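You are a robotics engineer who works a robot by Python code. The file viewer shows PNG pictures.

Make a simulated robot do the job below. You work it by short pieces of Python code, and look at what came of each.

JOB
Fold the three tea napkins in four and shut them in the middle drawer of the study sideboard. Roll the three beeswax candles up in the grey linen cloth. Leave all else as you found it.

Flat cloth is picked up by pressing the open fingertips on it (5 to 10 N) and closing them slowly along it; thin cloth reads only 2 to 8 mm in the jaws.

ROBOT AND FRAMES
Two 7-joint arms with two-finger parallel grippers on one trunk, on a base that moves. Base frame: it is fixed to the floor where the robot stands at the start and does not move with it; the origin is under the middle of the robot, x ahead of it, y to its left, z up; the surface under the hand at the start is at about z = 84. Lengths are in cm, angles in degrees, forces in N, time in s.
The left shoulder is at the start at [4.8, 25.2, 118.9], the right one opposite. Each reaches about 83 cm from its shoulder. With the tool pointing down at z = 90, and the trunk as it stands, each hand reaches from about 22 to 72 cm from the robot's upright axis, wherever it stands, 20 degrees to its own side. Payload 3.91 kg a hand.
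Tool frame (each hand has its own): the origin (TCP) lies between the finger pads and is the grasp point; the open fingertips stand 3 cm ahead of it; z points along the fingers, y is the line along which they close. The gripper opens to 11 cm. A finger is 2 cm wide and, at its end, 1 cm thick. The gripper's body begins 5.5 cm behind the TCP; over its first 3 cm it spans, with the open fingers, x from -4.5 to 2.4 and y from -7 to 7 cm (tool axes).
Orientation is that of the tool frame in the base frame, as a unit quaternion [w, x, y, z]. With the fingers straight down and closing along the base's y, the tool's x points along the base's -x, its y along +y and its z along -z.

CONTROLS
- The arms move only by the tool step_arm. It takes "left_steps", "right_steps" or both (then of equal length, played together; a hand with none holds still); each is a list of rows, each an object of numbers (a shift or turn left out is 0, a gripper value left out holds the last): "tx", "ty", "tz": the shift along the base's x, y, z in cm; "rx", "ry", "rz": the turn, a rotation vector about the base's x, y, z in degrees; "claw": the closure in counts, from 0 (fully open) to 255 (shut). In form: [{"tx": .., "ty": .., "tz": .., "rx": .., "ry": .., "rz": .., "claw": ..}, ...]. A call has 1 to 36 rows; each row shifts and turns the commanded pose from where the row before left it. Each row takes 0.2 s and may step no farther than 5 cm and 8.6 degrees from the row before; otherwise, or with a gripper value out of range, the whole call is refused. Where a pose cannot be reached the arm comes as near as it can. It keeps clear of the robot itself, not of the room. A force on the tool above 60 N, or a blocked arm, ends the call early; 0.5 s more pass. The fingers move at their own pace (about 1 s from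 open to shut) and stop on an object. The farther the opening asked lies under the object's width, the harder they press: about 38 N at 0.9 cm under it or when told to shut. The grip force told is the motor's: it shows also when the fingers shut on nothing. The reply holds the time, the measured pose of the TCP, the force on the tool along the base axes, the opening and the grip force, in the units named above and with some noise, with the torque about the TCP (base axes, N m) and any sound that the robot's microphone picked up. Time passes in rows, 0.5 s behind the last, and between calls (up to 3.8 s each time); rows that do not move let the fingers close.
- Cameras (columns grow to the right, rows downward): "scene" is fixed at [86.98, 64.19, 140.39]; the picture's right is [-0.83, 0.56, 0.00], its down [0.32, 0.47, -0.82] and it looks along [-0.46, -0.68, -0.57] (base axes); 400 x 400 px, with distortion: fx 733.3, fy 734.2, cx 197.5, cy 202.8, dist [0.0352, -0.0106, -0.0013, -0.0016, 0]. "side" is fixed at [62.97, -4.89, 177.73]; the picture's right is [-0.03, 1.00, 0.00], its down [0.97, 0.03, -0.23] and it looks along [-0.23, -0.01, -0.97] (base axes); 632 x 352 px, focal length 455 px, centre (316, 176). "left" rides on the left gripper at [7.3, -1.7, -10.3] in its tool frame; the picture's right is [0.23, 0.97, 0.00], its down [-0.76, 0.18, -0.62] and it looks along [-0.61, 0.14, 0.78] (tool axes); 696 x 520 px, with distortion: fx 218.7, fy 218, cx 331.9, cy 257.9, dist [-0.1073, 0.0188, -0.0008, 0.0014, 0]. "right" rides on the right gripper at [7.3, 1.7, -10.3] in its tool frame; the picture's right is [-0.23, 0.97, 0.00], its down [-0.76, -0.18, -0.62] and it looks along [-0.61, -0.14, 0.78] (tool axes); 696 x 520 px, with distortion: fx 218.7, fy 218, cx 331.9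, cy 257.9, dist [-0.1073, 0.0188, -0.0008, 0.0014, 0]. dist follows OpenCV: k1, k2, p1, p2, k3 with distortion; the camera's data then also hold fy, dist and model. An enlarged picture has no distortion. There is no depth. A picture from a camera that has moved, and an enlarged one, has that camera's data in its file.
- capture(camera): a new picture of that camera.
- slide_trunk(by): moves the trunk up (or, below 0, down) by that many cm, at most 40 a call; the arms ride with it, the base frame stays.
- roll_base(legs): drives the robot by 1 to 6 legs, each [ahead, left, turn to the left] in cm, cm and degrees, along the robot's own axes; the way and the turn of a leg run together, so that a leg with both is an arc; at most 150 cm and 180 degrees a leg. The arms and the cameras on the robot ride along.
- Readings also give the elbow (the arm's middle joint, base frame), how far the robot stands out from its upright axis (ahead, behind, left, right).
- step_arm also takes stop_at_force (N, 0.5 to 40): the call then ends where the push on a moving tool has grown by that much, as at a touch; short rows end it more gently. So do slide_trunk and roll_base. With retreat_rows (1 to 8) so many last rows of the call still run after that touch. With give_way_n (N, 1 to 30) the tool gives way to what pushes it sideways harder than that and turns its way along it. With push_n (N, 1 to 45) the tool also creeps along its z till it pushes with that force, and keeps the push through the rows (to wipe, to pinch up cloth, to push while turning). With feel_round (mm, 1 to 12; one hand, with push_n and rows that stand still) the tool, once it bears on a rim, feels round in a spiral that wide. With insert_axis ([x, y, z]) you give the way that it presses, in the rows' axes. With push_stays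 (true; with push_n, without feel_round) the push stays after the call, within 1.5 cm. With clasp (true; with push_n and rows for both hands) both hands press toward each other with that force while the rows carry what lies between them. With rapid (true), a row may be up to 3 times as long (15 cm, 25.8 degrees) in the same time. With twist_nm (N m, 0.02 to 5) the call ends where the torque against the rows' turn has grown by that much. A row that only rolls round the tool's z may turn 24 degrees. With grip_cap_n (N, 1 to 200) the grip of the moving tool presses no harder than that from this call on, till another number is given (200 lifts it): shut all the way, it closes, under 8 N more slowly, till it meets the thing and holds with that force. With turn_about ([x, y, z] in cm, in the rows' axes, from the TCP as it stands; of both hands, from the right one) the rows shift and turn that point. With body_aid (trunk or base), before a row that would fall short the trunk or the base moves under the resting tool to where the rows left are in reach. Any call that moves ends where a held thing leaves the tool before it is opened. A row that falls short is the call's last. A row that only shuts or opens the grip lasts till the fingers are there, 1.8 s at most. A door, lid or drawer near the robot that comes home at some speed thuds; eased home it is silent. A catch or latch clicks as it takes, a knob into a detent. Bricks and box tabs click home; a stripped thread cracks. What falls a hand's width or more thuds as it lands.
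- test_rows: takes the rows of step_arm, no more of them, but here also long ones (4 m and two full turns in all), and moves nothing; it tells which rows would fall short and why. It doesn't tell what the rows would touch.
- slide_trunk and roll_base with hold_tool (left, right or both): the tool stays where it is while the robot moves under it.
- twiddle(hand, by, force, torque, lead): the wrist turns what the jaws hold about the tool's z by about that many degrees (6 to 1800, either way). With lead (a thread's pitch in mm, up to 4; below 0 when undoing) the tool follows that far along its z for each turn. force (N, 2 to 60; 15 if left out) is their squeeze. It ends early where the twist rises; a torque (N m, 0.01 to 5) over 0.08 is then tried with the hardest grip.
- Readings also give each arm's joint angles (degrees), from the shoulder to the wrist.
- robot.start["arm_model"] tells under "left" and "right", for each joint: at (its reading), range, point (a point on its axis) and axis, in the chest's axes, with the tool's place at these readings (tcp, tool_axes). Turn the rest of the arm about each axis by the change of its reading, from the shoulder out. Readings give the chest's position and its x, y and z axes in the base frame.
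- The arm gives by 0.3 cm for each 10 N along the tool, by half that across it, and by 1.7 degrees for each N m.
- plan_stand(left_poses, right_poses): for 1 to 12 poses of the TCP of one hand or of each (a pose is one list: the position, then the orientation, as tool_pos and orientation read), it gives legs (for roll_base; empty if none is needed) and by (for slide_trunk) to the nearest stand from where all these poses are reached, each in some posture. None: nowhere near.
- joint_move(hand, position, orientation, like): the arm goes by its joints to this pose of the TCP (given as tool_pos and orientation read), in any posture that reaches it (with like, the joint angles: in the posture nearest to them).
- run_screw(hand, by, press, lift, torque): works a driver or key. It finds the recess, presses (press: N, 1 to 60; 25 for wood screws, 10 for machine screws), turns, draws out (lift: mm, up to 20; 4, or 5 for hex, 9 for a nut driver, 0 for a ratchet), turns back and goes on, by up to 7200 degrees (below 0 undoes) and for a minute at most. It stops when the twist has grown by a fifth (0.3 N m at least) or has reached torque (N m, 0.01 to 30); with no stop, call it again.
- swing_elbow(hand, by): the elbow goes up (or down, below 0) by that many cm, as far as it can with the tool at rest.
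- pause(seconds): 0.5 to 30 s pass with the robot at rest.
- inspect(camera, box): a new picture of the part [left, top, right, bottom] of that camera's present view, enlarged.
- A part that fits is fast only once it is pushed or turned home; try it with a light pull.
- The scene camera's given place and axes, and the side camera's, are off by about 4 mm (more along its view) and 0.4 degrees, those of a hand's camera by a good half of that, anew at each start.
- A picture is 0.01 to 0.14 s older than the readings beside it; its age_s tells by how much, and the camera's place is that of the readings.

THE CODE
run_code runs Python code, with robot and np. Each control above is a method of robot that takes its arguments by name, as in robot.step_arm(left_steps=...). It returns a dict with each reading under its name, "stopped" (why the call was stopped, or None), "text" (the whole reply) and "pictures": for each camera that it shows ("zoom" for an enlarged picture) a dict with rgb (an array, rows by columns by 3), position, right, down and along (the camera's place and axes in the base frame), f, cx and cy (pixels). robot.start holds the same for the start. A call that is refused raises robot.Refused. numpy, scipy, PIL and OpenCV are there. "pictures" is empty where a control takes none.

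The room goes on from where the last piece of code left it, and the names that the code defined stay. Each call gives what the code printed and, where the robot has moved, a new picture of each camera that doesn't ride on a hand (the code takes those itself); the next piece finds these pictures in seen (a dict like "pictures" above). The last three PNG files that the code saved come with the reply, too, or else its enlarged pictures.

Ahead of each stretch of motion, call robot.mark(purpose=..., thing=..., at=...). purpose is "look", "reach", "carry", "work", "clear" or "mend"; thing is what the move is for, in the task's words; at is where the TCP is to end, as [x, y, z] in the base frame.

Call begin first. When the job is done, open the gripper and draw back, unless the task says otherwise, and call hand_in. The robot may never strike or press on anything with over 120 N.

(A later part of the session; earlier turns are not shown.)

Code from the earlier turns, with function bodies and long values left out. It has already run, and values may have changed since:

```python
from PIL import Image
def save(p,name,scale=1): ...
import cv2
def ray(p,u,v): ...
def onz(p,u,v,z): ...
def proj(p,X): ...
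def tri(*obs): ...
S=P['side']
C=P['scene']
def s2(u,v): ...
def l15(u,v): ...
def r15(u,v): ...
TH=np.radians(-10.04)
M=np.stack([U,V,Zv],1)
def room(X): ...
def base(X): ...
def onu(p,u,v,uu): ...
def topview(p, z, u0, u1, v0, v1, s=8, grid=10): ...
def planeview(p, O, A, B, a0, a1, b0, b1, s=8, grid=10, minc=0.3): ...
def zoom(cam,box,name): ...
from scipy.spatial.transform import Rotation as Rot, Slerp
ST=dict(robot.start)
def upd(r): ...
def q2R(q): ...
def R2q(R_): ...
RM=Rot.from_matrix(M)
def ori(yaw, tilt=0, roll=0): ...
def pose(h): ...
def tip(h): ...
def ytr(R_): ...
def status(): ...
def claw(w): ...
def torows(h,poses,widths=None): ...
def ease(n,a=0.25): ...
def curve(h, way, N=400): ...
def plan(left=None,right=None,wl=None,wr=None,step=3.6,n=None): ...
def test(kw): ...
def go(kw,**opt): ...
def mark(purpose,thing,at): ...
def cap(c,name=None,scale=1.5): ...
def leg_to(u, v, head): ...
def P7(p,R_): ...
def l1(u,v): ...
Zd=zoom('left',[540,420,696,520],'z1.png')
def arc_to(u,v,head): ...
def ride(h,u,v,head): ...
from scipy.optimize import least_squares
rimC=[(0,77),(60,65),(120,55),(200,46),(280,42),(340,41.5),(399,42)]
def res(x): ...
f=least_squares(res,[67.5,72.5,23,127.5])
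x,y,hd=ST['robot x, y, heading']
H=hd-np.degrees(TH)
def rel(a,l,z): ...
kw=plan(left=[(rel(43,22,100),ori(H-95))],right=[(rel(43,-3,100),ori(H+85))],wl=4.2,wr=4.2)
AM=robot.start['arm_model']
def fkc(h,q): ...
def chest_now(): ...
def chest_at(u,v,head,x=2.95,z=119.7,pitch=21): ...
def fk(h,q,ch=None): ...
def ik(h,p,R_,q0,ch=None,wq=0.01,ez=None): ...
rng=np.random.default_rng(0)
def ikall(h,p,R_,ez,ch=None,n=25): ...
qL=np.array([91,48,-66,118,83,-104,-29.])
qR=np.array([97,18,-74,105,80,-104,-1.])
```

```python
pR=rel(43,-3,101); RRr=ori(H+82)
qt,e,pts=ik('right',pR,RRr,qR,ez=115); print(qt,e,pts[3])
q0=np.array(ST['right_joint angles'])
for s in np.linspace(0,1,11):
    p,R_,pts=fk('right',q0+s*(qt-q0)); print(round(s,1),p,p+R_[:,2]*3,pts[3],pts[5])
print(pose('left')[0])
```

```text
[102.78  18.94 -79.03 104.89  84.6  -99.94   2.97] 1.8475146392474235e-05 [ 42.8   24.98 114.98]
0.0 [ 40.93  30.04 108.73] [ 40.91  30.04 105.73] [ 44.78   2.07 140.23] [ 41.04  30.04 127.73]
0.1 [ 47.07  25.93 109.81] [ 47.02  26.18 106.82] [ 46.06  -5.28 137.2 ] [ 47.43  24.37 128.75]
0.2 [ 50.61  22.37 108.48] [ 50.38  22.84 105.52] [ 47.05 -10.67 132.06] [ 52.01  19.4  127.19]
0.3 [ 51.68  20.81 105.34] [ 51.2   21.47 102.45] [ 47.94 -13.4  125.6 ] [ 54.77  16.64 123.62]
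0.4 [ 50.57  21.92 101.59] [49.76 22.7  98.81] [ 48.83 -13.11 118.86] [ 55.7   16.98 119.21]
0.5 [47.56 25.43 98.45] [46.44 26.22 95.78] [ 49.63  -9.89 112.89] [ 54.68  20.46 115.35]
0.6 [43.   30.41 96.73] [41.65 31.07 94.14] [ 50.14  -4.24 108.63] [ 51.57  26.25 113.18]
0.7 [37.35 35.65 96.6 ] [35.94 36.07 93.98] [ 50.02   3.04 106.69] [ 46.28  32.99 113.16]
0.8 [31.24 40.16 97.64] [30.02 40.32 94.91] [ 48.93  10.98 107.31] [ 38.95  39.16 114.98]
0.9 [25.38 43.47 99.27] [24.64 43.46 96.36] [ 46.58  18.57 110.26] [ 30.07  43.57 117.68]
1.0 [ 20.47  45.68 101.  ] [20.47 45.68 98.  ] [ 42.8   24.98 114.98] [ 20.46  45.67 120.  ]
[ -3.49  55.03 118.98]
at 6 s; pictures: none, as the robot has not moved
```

```python
mark('reach','blue tea napkin',pR)
r=upd(robot.joint_move(hand='right',position=[float(x) for x in base(pR)],orientation=R2q(RM*RRr),like=[float(x) for x in qt]))
pL=rel(43,21,100)
mark('reach','blue tea napkin',pL)
go(plan(left=[(pL,ori(H-98))],wl=4.2,step=4.2)); status()
```

```text
Traceback (most recent call last):
  File "code17", line 3, in <module>
    r=upd(robot.joint_move(hand='right',position=[float(x) for x in base(pR)],orientation=R2q(RM*RRr),like=[float(x) for x in qt]))
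          ~~~~~~~~~~~~~~~~^^^^^^^^^^^^^^^^^^^^^^^^^^^^^^^^^^^^^^^^^^^^^^^^^^^^^^^^^^^^^^^^^^^^^^^^^^^^^^^^^^^^^^^^^^^^^^^^^^^^^^^^
Refused: it found no way there; nothing moved
at 6 s; pictures: scene, side
```

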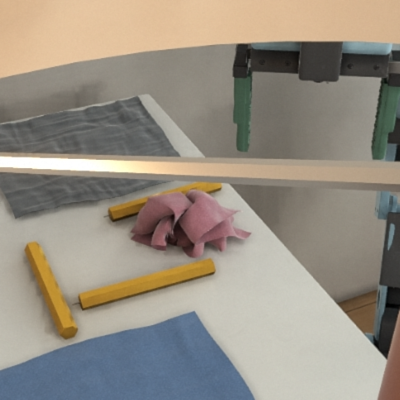

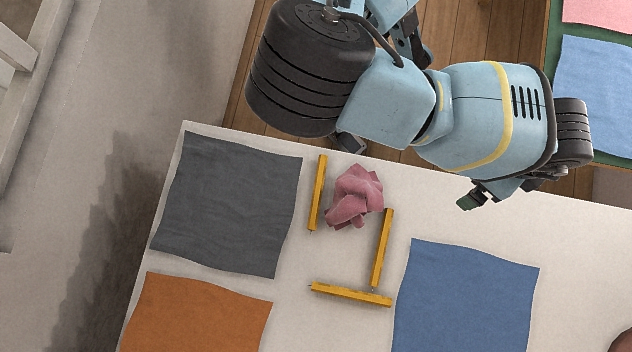

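```python
pL=rel(43,22,100)
mark('reach','blue tea napkin',pL)
go(plan(left=[(pL,ori(H-98))],wl=4.2,step=4.2))
for (a,l,z,yw,ez) in [(43,-6,101,82,117),(44,-12,101,82,118),(42,-18,101,70,120),(42,-24,102,50,120)]:
    pR=rel(a,l,z); RRr=ori(H+yw); qt,e,pts=ik('right',pR,RRr,qR,ez=ez)
    zs=[fk('right',q0+s*(qt-q0))[0][2] for s in np.linspace(0,1,21)]
    print((a,l,z),np.round(qt),min(zs))
    try:
        mark('reach','blue tea napkin',pR)
        r=upd(robot.joint_move(hand='right',position=[float(x) for x in base(pR)],orientation=R2q(RM*RRr),like=[float(x) for x in qt])); break
    except robot.Refused as ex: print(ex)
status()
```

```text
(43, -6, 101) [107.  25. -83. 108.  88. -96.   2.] 97.48586458463338
it found no way there; nothing moved
(44, -12, 101) [108.  34. -85. 112.  89. -94.  -5.] 98.17809912820317
it found no way there; nothing moved
(42, -18, 101) [113.  46. -91. 119.  92. -90.   4.] 99.21166979198398
left tcp [-0.75 58.93 99.91] tip [-0.75 58.93 96.91] ytr [-40.27  -0.     0.  ] w 4.14 grip 0.1 F [ 0.03  0.41 -0.4 ] elbow [-31.5   61.01 118.49] q [109.0, 50.4, -88.2, 118.0, 89.2, -90.9, -30.8]
right tcp [ 32.66  36.88 100.99] tip [32.66 36.87 97.99] ytr [127.78  -0.16   0.04] w 10.99 grip 0.1 F [0.1  0.02 0.1 ] elbow [ 50.8   11.93 118.88] q [110.1, 45.6, -87.6, 119.3, 90.5, -92.0, 4.0]
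robot [-4.96 10.88] heading 57.8 chest [ -3.38  13.62 119.8 ] trunk [-44.8, 6.6] out [49.0, 28.0, 56.0, 53.0] clock 14.6 stopped None
at 15 s; pictures: scene, side
```

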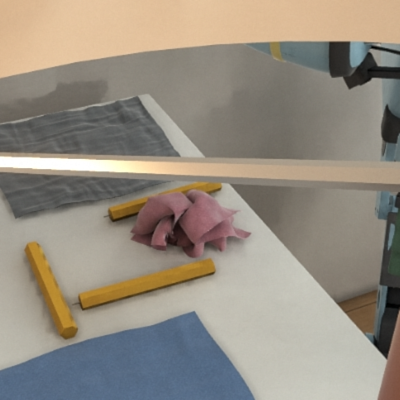

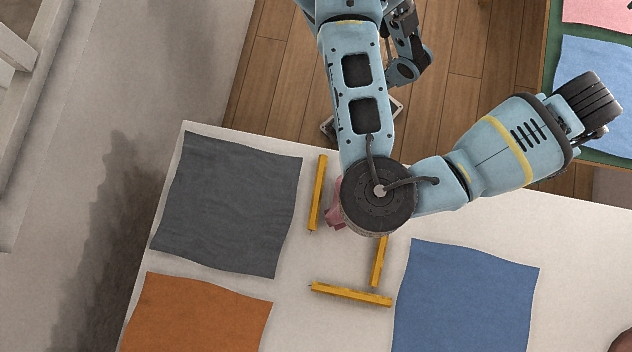

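```python
lg=arc_to(13,22,8); print(lg)
mark('reach','blue tea napkin',ride('left',13,22,8))
r=upd(robot.roll_base(legs=[lg])); status()
L3=cap('left','l.png'); R3=cap('right','r.png')
a=topview(L3,84,35,90,10,60,10); b=topview(R3,84,35,90,10,60,10); c=topview(S,84,35,90,10,60,10)
Image.fromarray(np.hstack([a,b,c])).save('t1.png')
```

```text
[21.802209189214672, -0.4428624232976453, -49.839999999999996]
left tcp [38.68 57.   99.92] tip [38.68 57.   96.92] ytr [-76.07  -0.     0.  ] w 4.14 grip 0.1 F [ 0.07 -0.39 -0.4 ] elbow [ 14.87  76.67 118.5 ] q [109.1, 50.4, -88.2, 118.0, 89.2, -90.9, -30.8]
right tcp [ 52.83  19.58 100.95] tip [52.83 19.58 97.95] ytr [91.93 -0.    0.  ] w 10.99 grip 0.0 F [0.28 0.15 0.  ] elbow [ 52.95 -11.23 118.9 ] q [110.1, 45.7, -87.5, 119.3, 90.5, -91.9, 4.0]
robot [ 7.38 20.6 ] heading 22.3 chest [ 10.01  21.83 119.83] trunk [-44.9, 6.5] out [49.0, 28.0, 56.0, 53.0] clock 22.9 stopped stopped in leg 1: the robot was blocked (base on something outside, ahead, 0.07 m up); the commanded pose is now the measured one
at 23 s; pictures: scene, side, l.png, r.png, t1.png
```

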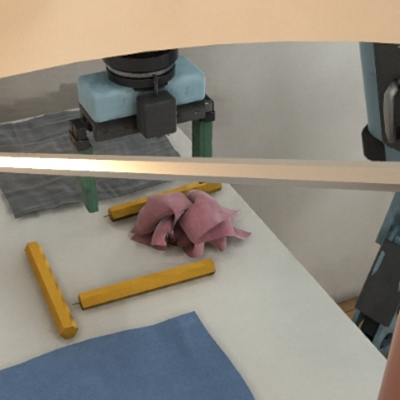

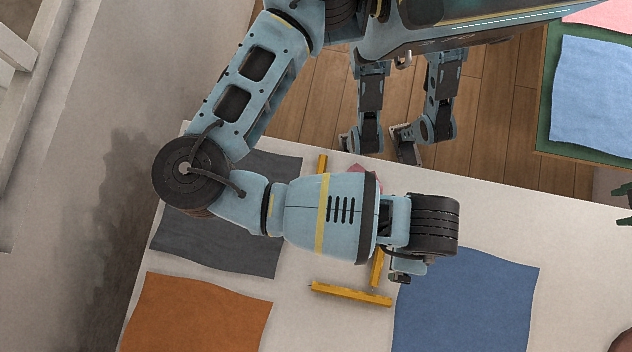

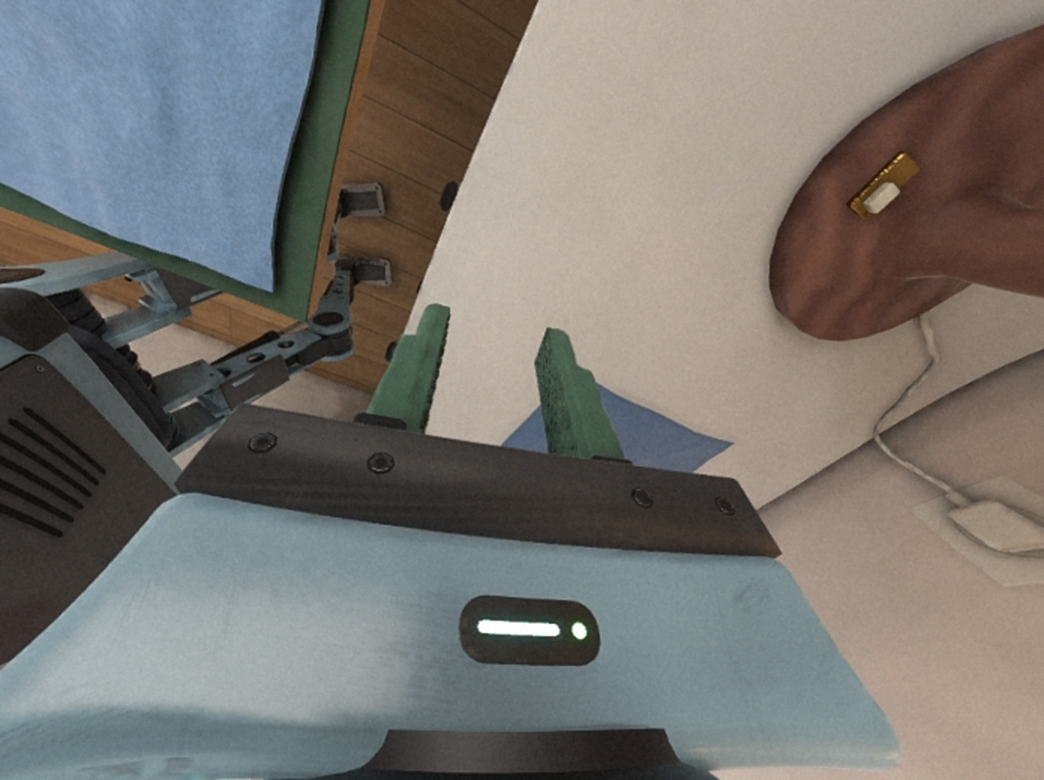

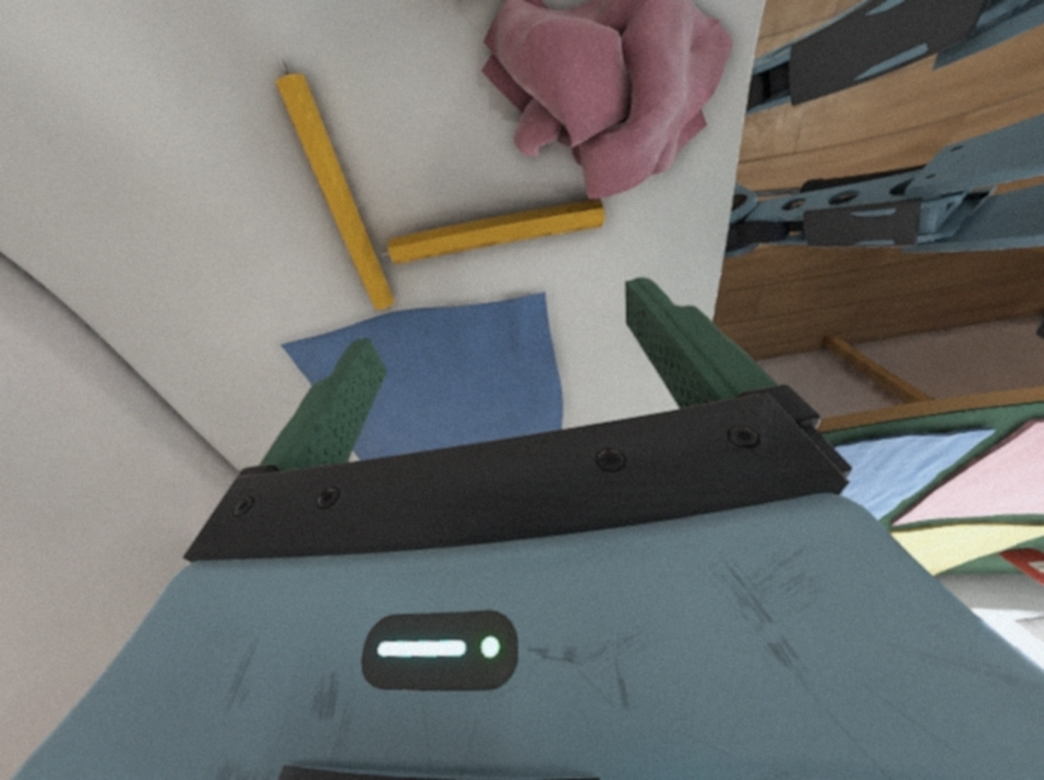

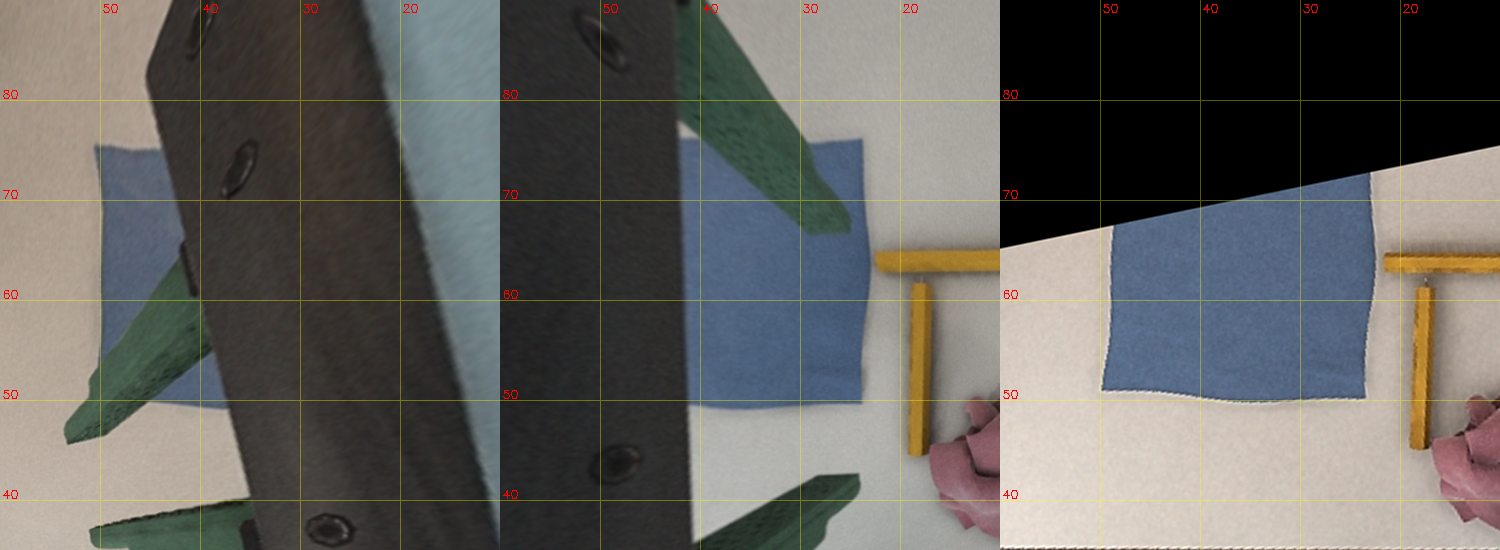

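```python
pl=[53.7,48.1,90.5]; pr=[53.1,25.4,90.5]
kw=plan(left=[(pl,ori(-90))],right=[(pr,ori(90))],wl=4.2,wr=4.2); test(kw)
mark('reach','blue tea napkin',pr)
go(kw); status()
L4=cap('left','l.png'); R4=cap('right','r.png')
a=topview(L4,84,42,66,36,60,22,2); b=topview(R4,84,42,66,14,38,22,2)
Image.fromarray(np.hstack([a,b])).save('t1.png')
```

```text
every row is in reach
left tcp [53.6  48.14 90.55] tip [53.6  48.13 87.55] ytr [-89.78   0.16   0.01] w 4.14 grip 0.1 F [-0.03 -0.41 -0.1 ] elbow [ 28.41  65.56 113.6 ] q [101.0, 19.5, -92.3, 81.3, 81.8, -83.1, -49.5]
right tcp [53.03 25.39 90.48] tip [53.02 25.39 87.48] ytr [90.22 -0.01  0.16] w 4.14 grip 0.1 F [ 0.02 -0.1   0.2 ] elbow [ 53.73  -5.22 113.3 ] q [99.3, 34.6, -93.0, 108.2, 78.3, -84.0, 6.5]
robot [ 7.37 20.6 ] heading 22.4 chest [  9.87  21.78 119.9 ] trunk [-44.9, 6.5] out [59.0, 28.0, 40.0, 48.0] clock 24.8 stopped None
at 25 s; pictures: scene, side, l.png, r.png, t1.png
```

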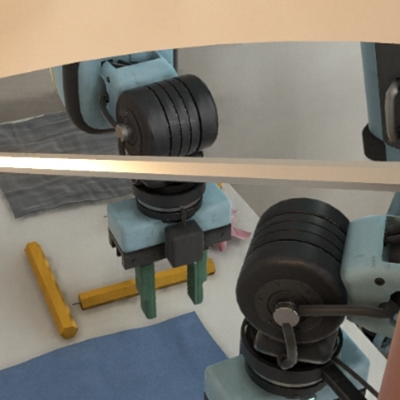

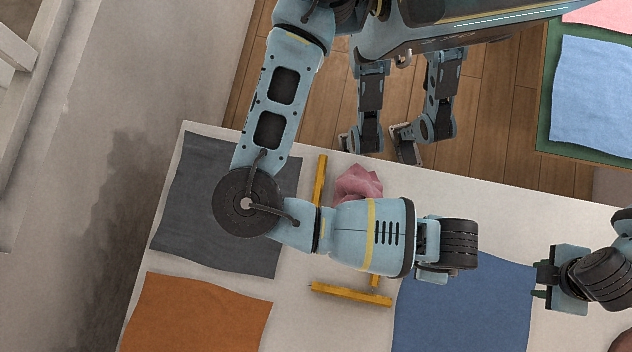

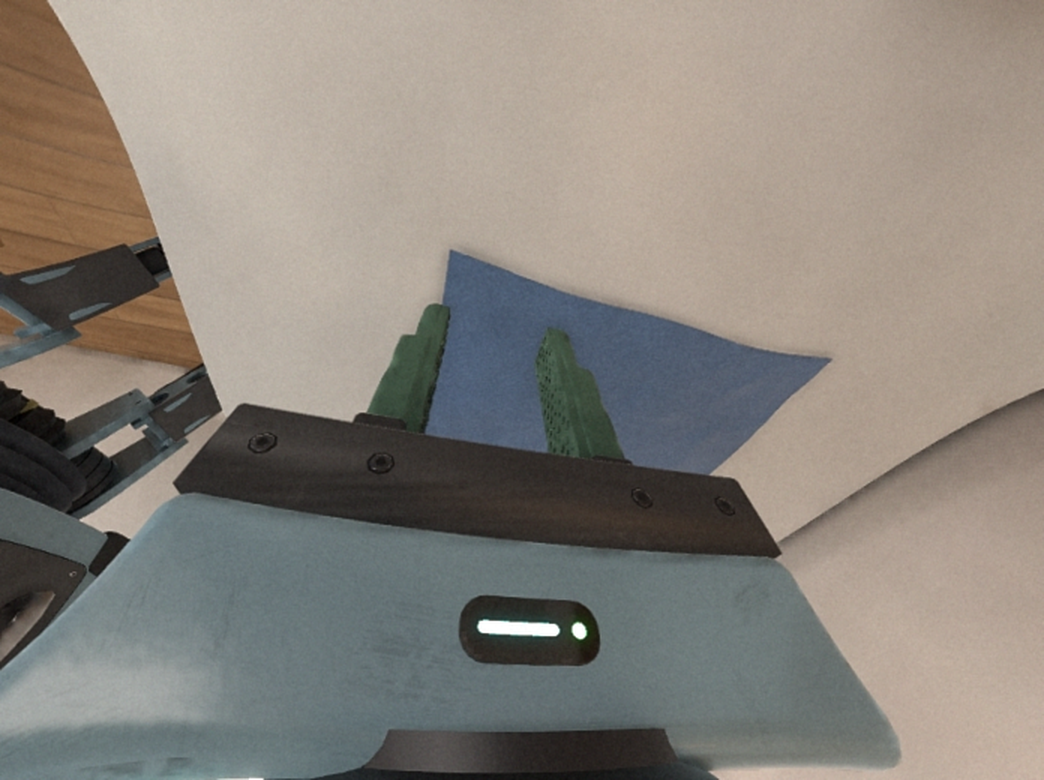

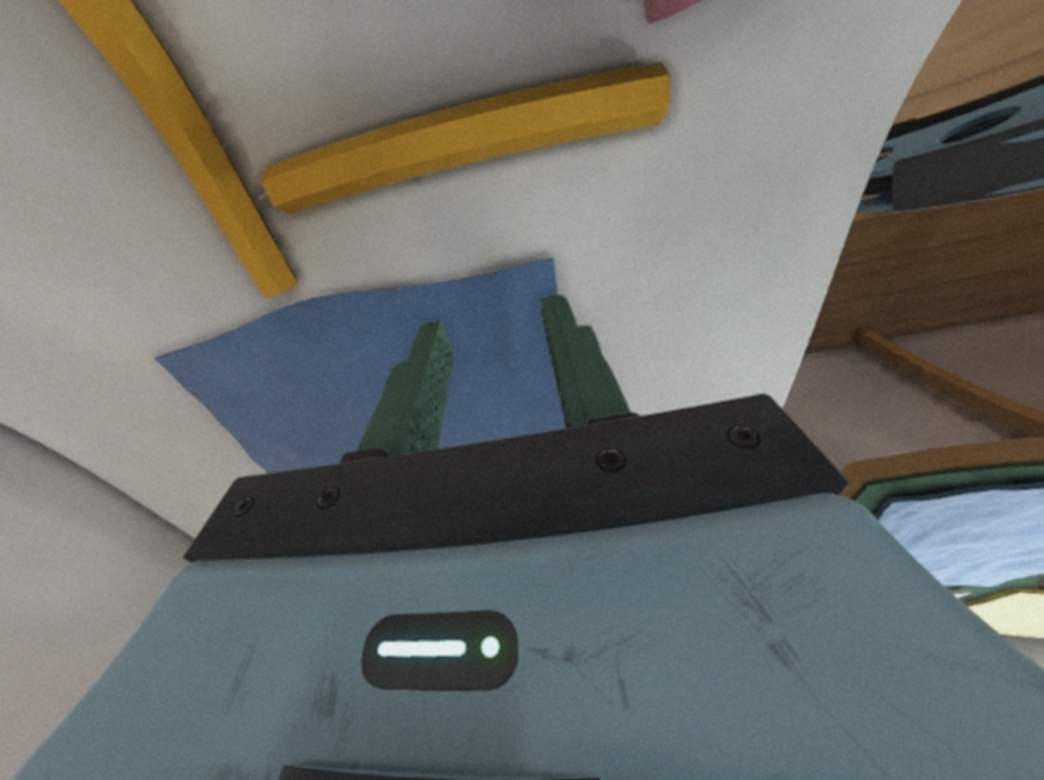

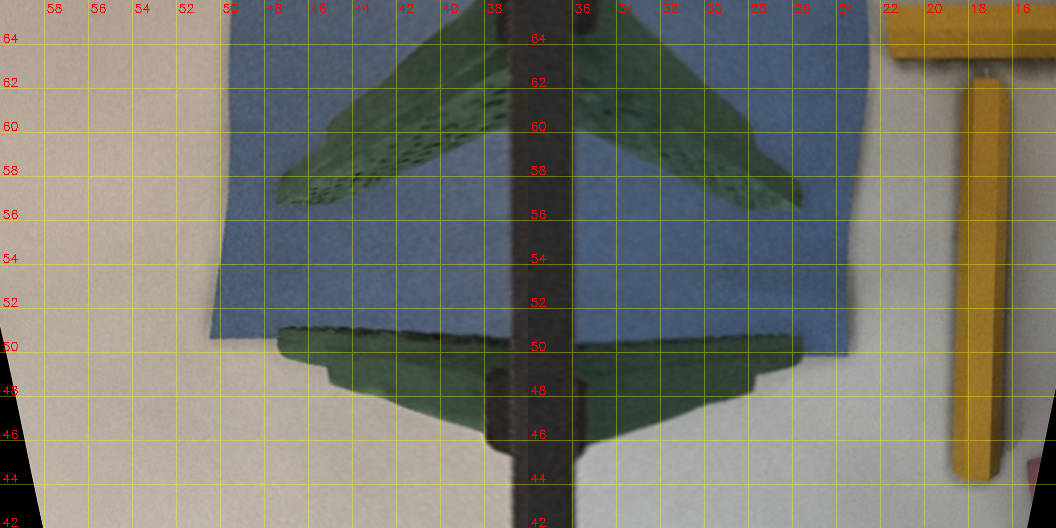

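```python
pl=[53.7,48.4,87.7]; pr=[53.0,25.4,87.7]
mark('reach','blue tea napkin',pr)
go(plan(left=[(pl,ori(-90))],right=[(pr,ori(90))],n=3),stop_at_force=4); status()
def pinchrows(w0,hold=3,dw=0.6):
    rows=[dict(tx=0.) for _ in range(hold)]
    for w in np.arange(w0-dw,0.35,-dw): rows.append(dict(claw=claw(w)))
    rows+=[dict(claw=255),dict(claw=255)]
    return rows
mark('work','blue tea napkin',pr)
r=upd(robot.step_arm(left_steps=pinchrows(4.2,4),right_steps=pinchrows(4.2,4),push_n=6)); print(r['text']); status()
L5=cap('left','l.png'); R5=cap('right','r.png')
```

```text
left tcp [53.68 48.36 87.62] tip [53.69 48.36 84.62] ytr [-90.35   0.07   0.09] w 4.14 grip 0.1 F [ 0.12 -0.08 -0.1 ] elbow [ 28.36  65.23 112.08] q [98.3, 18.9, -93.2, 79.3, 79.7, -80.6, -51.1]
right tcp [53.03 25.37 87.84] tip [53.04 25.36 84.84] ytr [89.74 -0.22 -0.26] w 4.14 grip 0.1 F [0.08 0.12 0.1 ] elbow [ 53.58  -4.93 112.3 ] q [97.6, 33.9, -95.4, 106.8, 75.6, -81.4, 7.1]
robot [ 7.37 20.6 ] heading 22.4 chest [  9.88  21.79 119.88] trunk [-44.9, 6.5] out [60.0, 28.0, 40.0, 48.0] clock 26.5 stopped None
clock: 34.2
left_tool_pos: [61.29, 38.24, 86.66]
left_orientation: [-0.001, 0.768, 0.641, 0.003]
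left_wrist_force: [-1.0, -0.2, 6.0]
left_mean force: [-0.03, 0.41, 5.24]
left_wrist_torque: [-0.01, 0.08, 0.0]
left_width: 0.18
left_grasp_force: 34.3
left_joint angles: [97.4, 18.4, -93.5, 78.2, 78.8, -80.1, -51.4]
left_elbow: [39.32, 59.0, 111.5]
right_tool_pos: [56.51, 15.85, 87.06]
right_orientation: [0.003, -0.641, 0.767, -0.002]
right_wrist_force: [-0.7, 0.3, 6.6]
right_mean force: [-0.59, -0.13, 5.48]
right_wrist_torque: [0.03, 0.1, 0.0]
right_width: 0.18
right_grasp_force: 33.4
right_joint angles: [96.5, 33.8, -95.4, 106.5, 74.4, -80.7, 6.9]
right_elbow: [51.81, -14.2, 111.7]
left joints allow a turn about the tool's z of: [120.0, -230.0]
right joints allow a turn about the tool's z of: [170.0, -180.0]
trunk travel left (down, up): [-44.9, 6.5]
robot x, y, heading: [10.85, 19.0, 12.4]
stands out: [60.0, 28.0, 40.0, 48.0]
chest position: [13.43, 19.72, 119.89]
chest axes: [[0.9145, 0.1986, -0.3524], [-0.2122, 0.9772, -0.0001], [0.3444, 0.0749, 0.9358]]
stops so far: 1
left tcp [53.68 48.34 86.66] tip [53.69 48.36 83.66] ytr [-90.26  -0.34   0.13] w 0.18 grip 34.3 F [-0.95 -0.37  6.  ] elbow [ 28.43  64.95 111.5 ] q [97.4, 18.4, -93.5, 78.2, 78.8, -80.1, -51.4]
right tcp [52.88 25.46 87.06] tip [52.9  25.47 84.06] ytr [89.81  0.12 -0.4 ] w 0.18 grip 33.4 F [-0.74  0.17  6.6 ] elbow [ 53.49  -4.95 111.7 ] q [96.5, 33.8, -95.4, 106.5, 74.4, -80.7, 6.9]
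robot [ 7.37 20.6 ] heading 22.4 chest [  9.79  21.76 119.89] trunk [-44.9, 6.5] out [60.0, 28.0, 40.0, 48.0] clock 34.2 stopped None
at 34 s; pictures: scene, side, l.png, r.png
```

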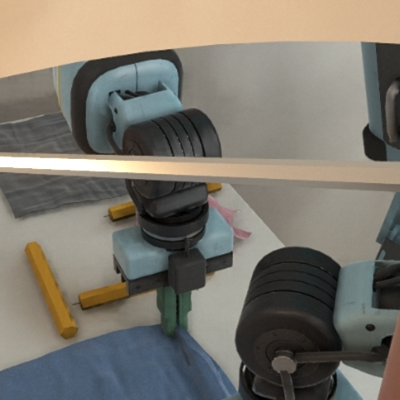

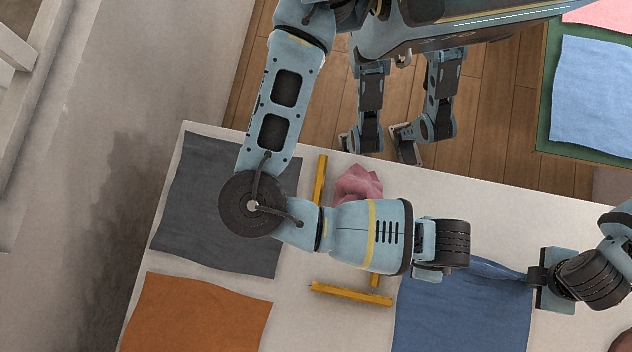

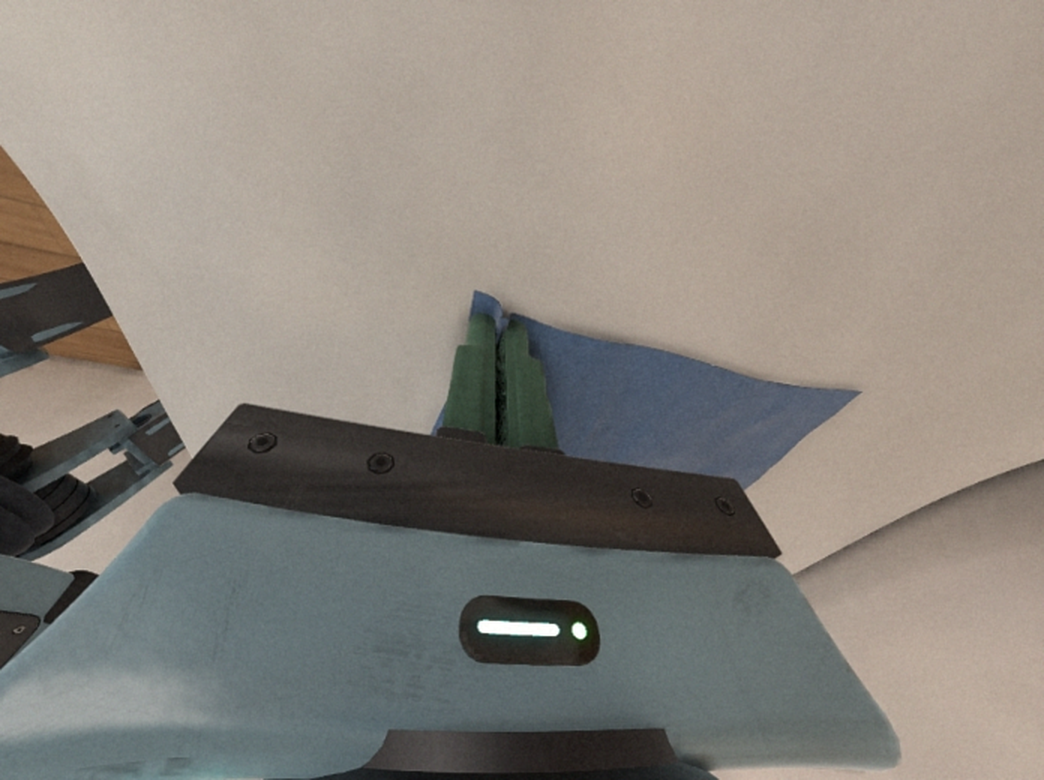

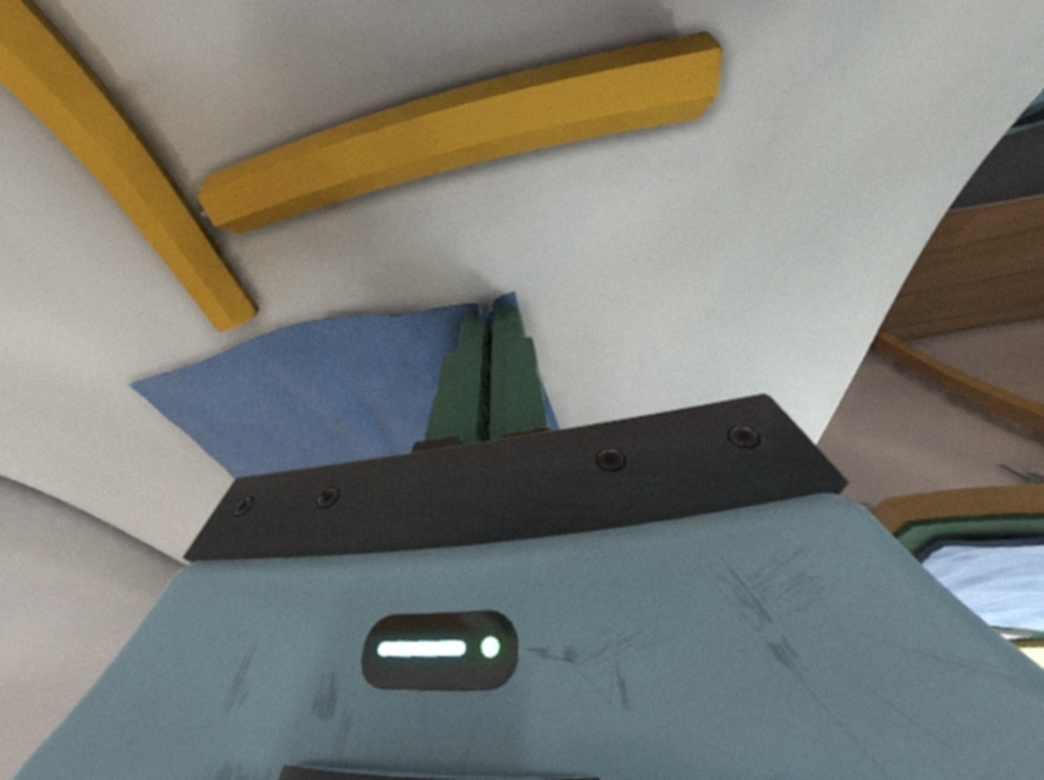

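```python
Za=zoom('left',[280,170,400,260],'z1.png'); Zb=zoom('right',[265,170,385,260],'z2.png')
def f15(p,u,v,z=84): return room(onz(p,u/1.5-1/6,v/1.5-1/6,z))
print(f15(L5,862,392,83.7),f15(L5,474,290,83.7),f15(R5,131,383,84.05),f15(R5,515,292,84.05))
print(f15(L4,832,359,83.7),f15(L4,451,249,83.7),f15(R4,156,357,84.05),f15(R4,554,258,84.05))
```

```text
[75.63 49.81 83.7 ] [52.22 50.33 83.7 ] [74.96 23.22 84.05] [51.73 23.55 84.05]
[77.  49.9 83.7] [50.64 50.39 83.7 ] [76.4  23.2  84.05] [49.74 23.5  84.05]
at 34 s; pictures: z1.png, z2.png
```

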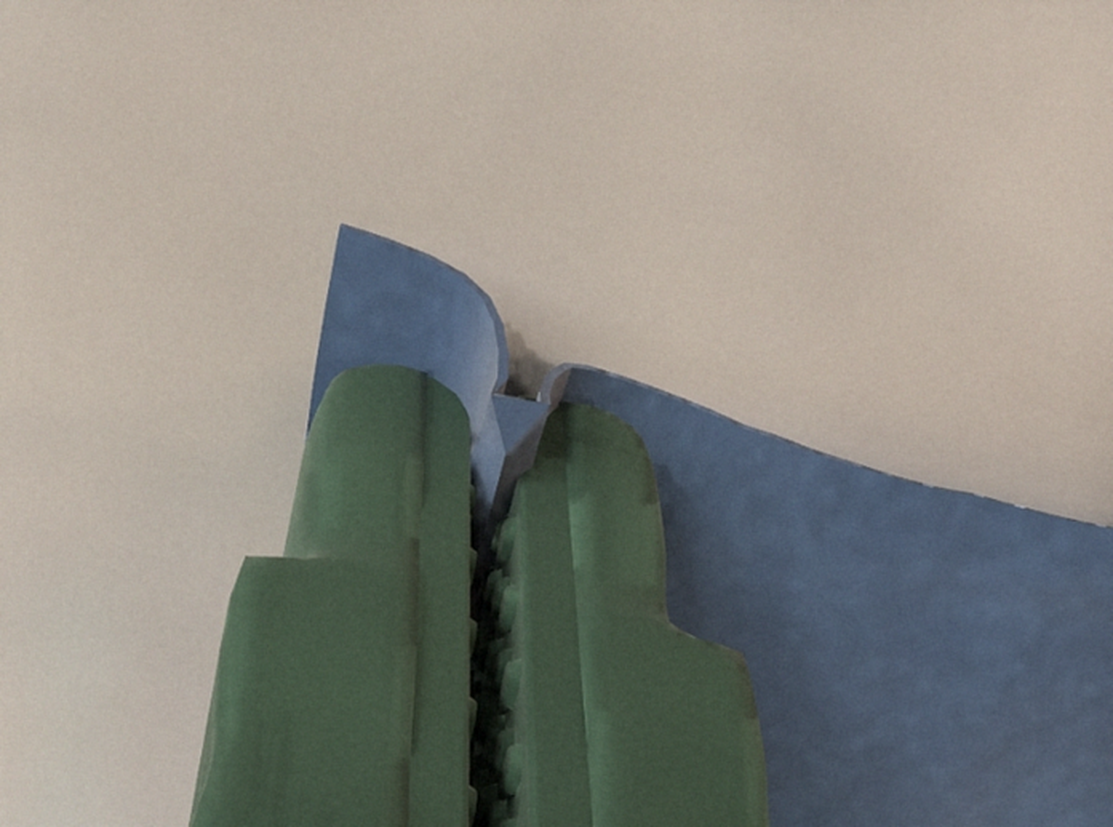

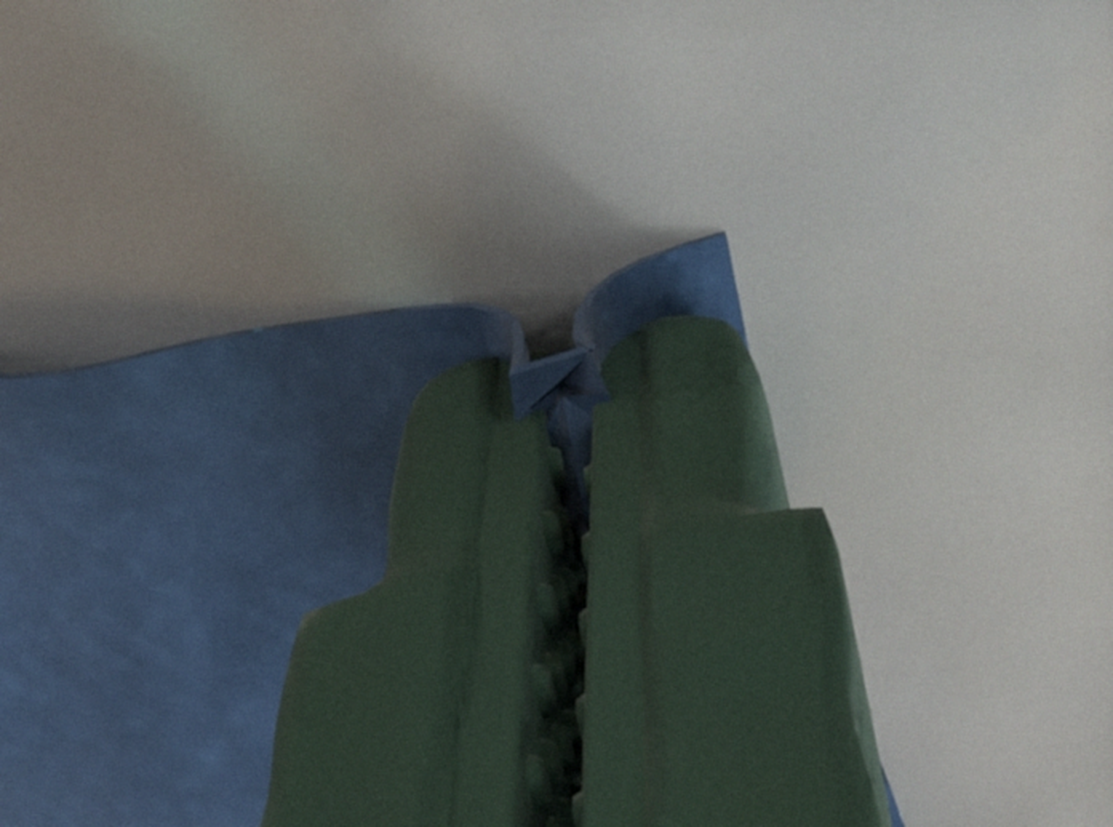

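```python
ZT={'left':83.7,'right':84.05}
def T(h,u,v,ht,R_): # pose from the fingertip place, ht above the top
    return (np.array([u,v,ZT[h]+ht])-R_.apply([0,0,3.]),R_)
oL,oR=ori(-90),ori(90)
wayL=[T('left',53.0,49.0,1.5,oL),T('left',47.0,54.6,2.8,oL),T('left',42.5,55.4,7,oL),T('left',39.5,55.4,13,oL)]
wayR=[T('right',52.4,26.1,1.5,oR),T('right',46.8,31.7,2.8,oR),T('right',42.4,32.5,7,oR),T('right',39.5,32.5,13,oR)]
kw=plan(left=wayL,right=wayR,step=2.0); test(kw)
mark('work','blue tea napkin',wayR[-1][0])
go(kw); status()
L6=cap('left','l.png'); R6=cap('right','r.png')
```

```text
every row is in reach
left tcp [39.53 55.46 99.36] tip [39.51 55.45 96.36] ytr [-89.94   0.12  -0.4 ] w 0.18 grip 34.6 F [ 0.46 -0.32  0.1 ] elbow [ 16.52  75.94 117.59] q [107.0, 47.2, -86.7, 116.6, 88.2, -91.8, -42.9]
right tcp [39.62 32.44 99.87] tip [39.61 32.43 96.87] ytr [89.9  -0.35  0.29] w 0.18 grip 33.4 F [ 0.14  0.33 -0.1 ] elbow [ 53.91   5.28 116.22] q [105.4, 16.8, -85.2, 118.0, 87.3, -95.3, 33.2]
robot [ 7.37 20.6 ] heading 22.4 chest [  9.92  21.84 119.79] trunk [-44.9, 6.5] out [49.0, 28.0, 54.0, 38.0] clock 37.6 stopped None
at 38 s; pictures: scene, side, l.png, r.png
```

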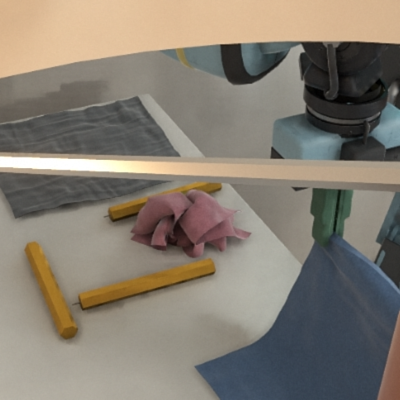

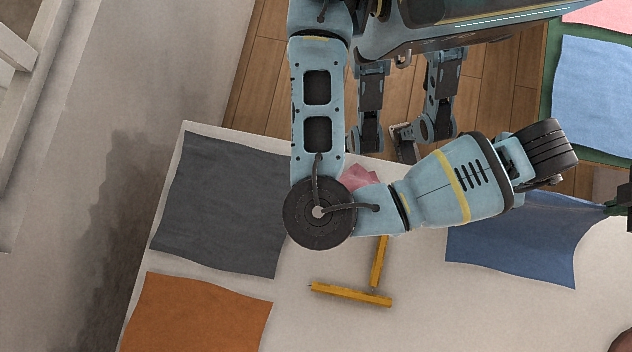

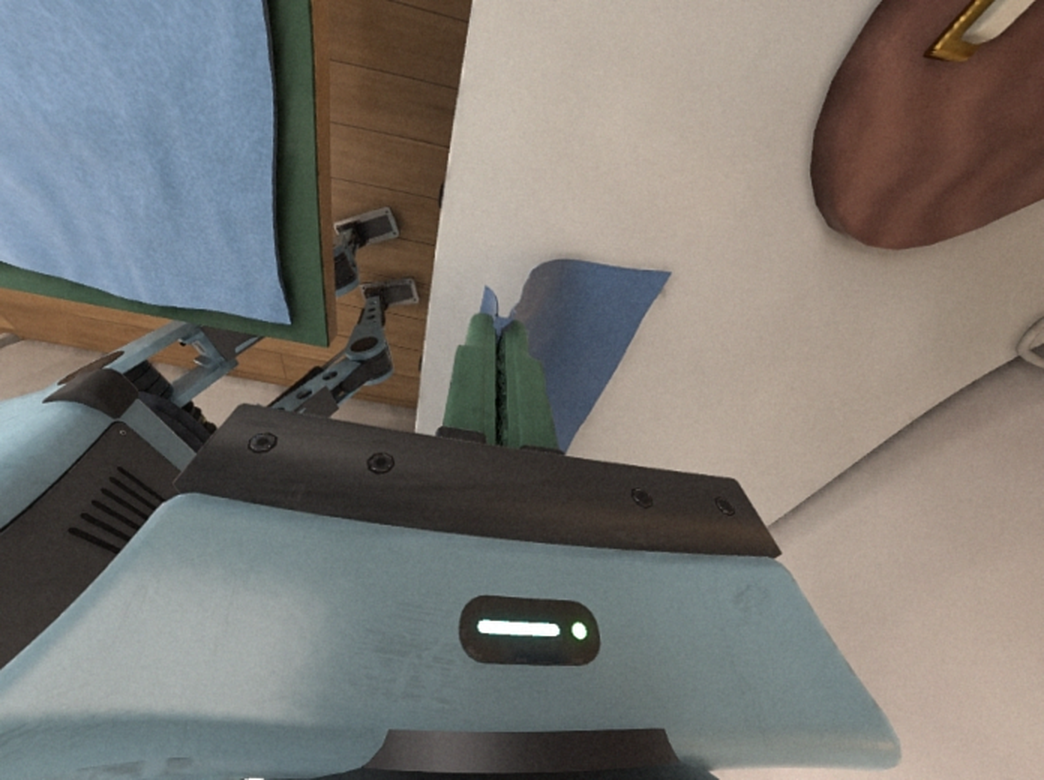

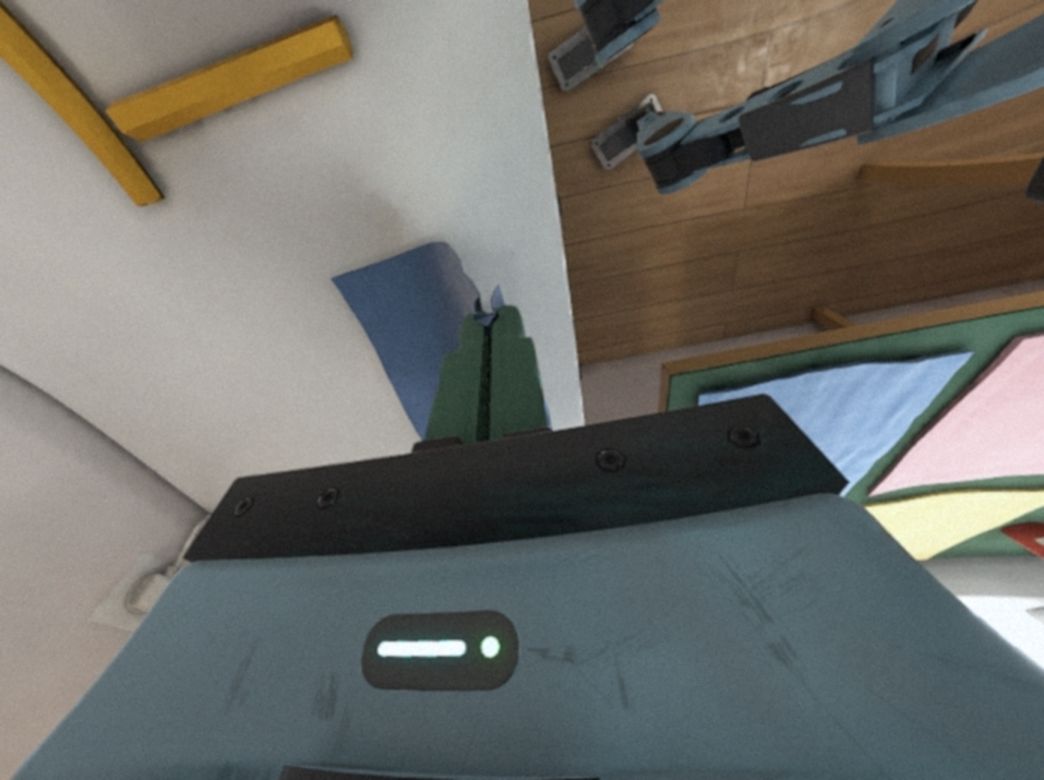

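```python
cl=f15(L6,671,272,83.7); cr=f15(R6,331,278,84.05); print(cl,cr)
Sg=cap('side'); print(room(onz(Sg,574,289,84)),room(onz(Sg,445,259,84)))
print('desk legs',f15(R6,865,172,0),f15(R6,815,314,0), room(onz(Za if False else S,484,3,0)))
def layway(h,uf,v,u0,tilt=35):
    sg=1 if h=='right' else -1; yw=90*sg
    # fingers lean back toward the fold (-u)
    f=lambda t: ori(yw,0,sg*t)
    return [T(h,max(u0+0.8,uf-11.5),v,9.0,f(tilt*0.35)),T(h,uf-7.8,v,4.6,f(tilt*0.75)),T(h,uf-4.5,v,1.6,f(tilt))]
wl_=layway('left',cl[0],cl[1]-1.7,39.5); wr_=layway('right',cr[0],cr[1]+2.1,39.5)
print([(w[0],w[1].apply([0,0,1])) for w in wl_+wr_])
kw=plan(left=wl_,right=wr_,step=2.4); test(kw)
```

```text
[53.39 57.61 83.7 ] [53.45 30.74 84.05]
[53.74 56.99 84.  ] [53.09 30.89 84.  ]
desk legs [-73.23  52.84  -0.  ] [-73.69 102.73   0.  ] [-69.36  54.45   0.  ]
[(array([42.53, 55.91, 95.63]), array([-0.21, -0.  , -0.98])), (array([46.92, 55.91, 90.99]), array([-0.44, -0.  , -0.9 ])), (array([50.61, 55.91, 87.76]), array([-0.57, -0.  , -0.82])), (array([42.58, 32.84, 95.98]), array([-0.21,  0.  , -0.98])), (array([46.97, 32.84, 91.34]), array([-0.44,  0.  , -0.9 ])), (array([50.67, 32.84, 88.11]), array([-0.57,  0.  , -0.82]))]
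every row is in reach
at 38 s; pictures: scene, side
```

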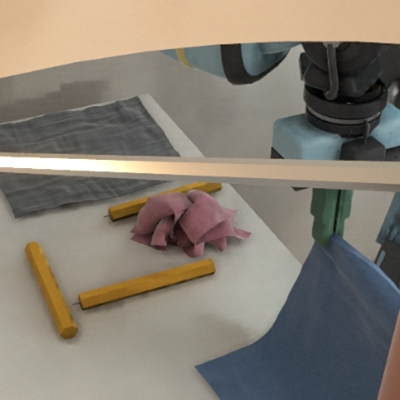

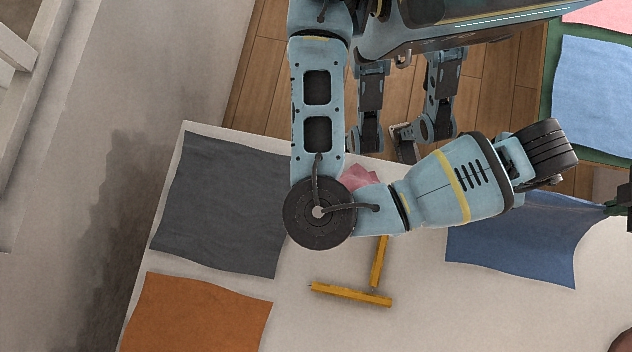

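```python
wl_=layway('left',53.4,55.7,39.5); wr_=layway('right',53.45,32.8,39.5)
mark('work','blue tea napkin',wr_[-1][0])
go(plan(left=wl_,right=wr_,step=2.4)); status()
L7=cap('left','l.png'); R7=cap('right','r.png')
```

```text
left tcp [50.62 55.72 87.76] tip [48.92 55.72 85.29] ytr [-90.1   -0.08 -34.54] w 0.18 grip 34.3 F [0.46 0.28 0.7 ] elbow [ 31.76  59.15 111.4 ] q [98.0, 6.9, -96.5, 40.6, 95.0, -109.0, -77.3]
right tcp [50.67 32.82 88.05] tip [48.94 32.84 85.59] ytr [89.93  0.47 35.01] w 0.18 grip 33.8 F [ 0.03 -0.2   0.  ] elbow [ 52.17   3.57 107.29] q [88.8, 18.5, -82.1, 74.3, 103.9, -92.6, -13.3]
robot [ 7.37 20.6 ] heading 22.4 chest [  9.94  21.83 119.79] trunk [-44.9, 6.5] out [70.0, 28.0, 33.0, 40.0] clock 40.5 stopped None
at 41 s; pictures: scene, side, l.png, r.png
```

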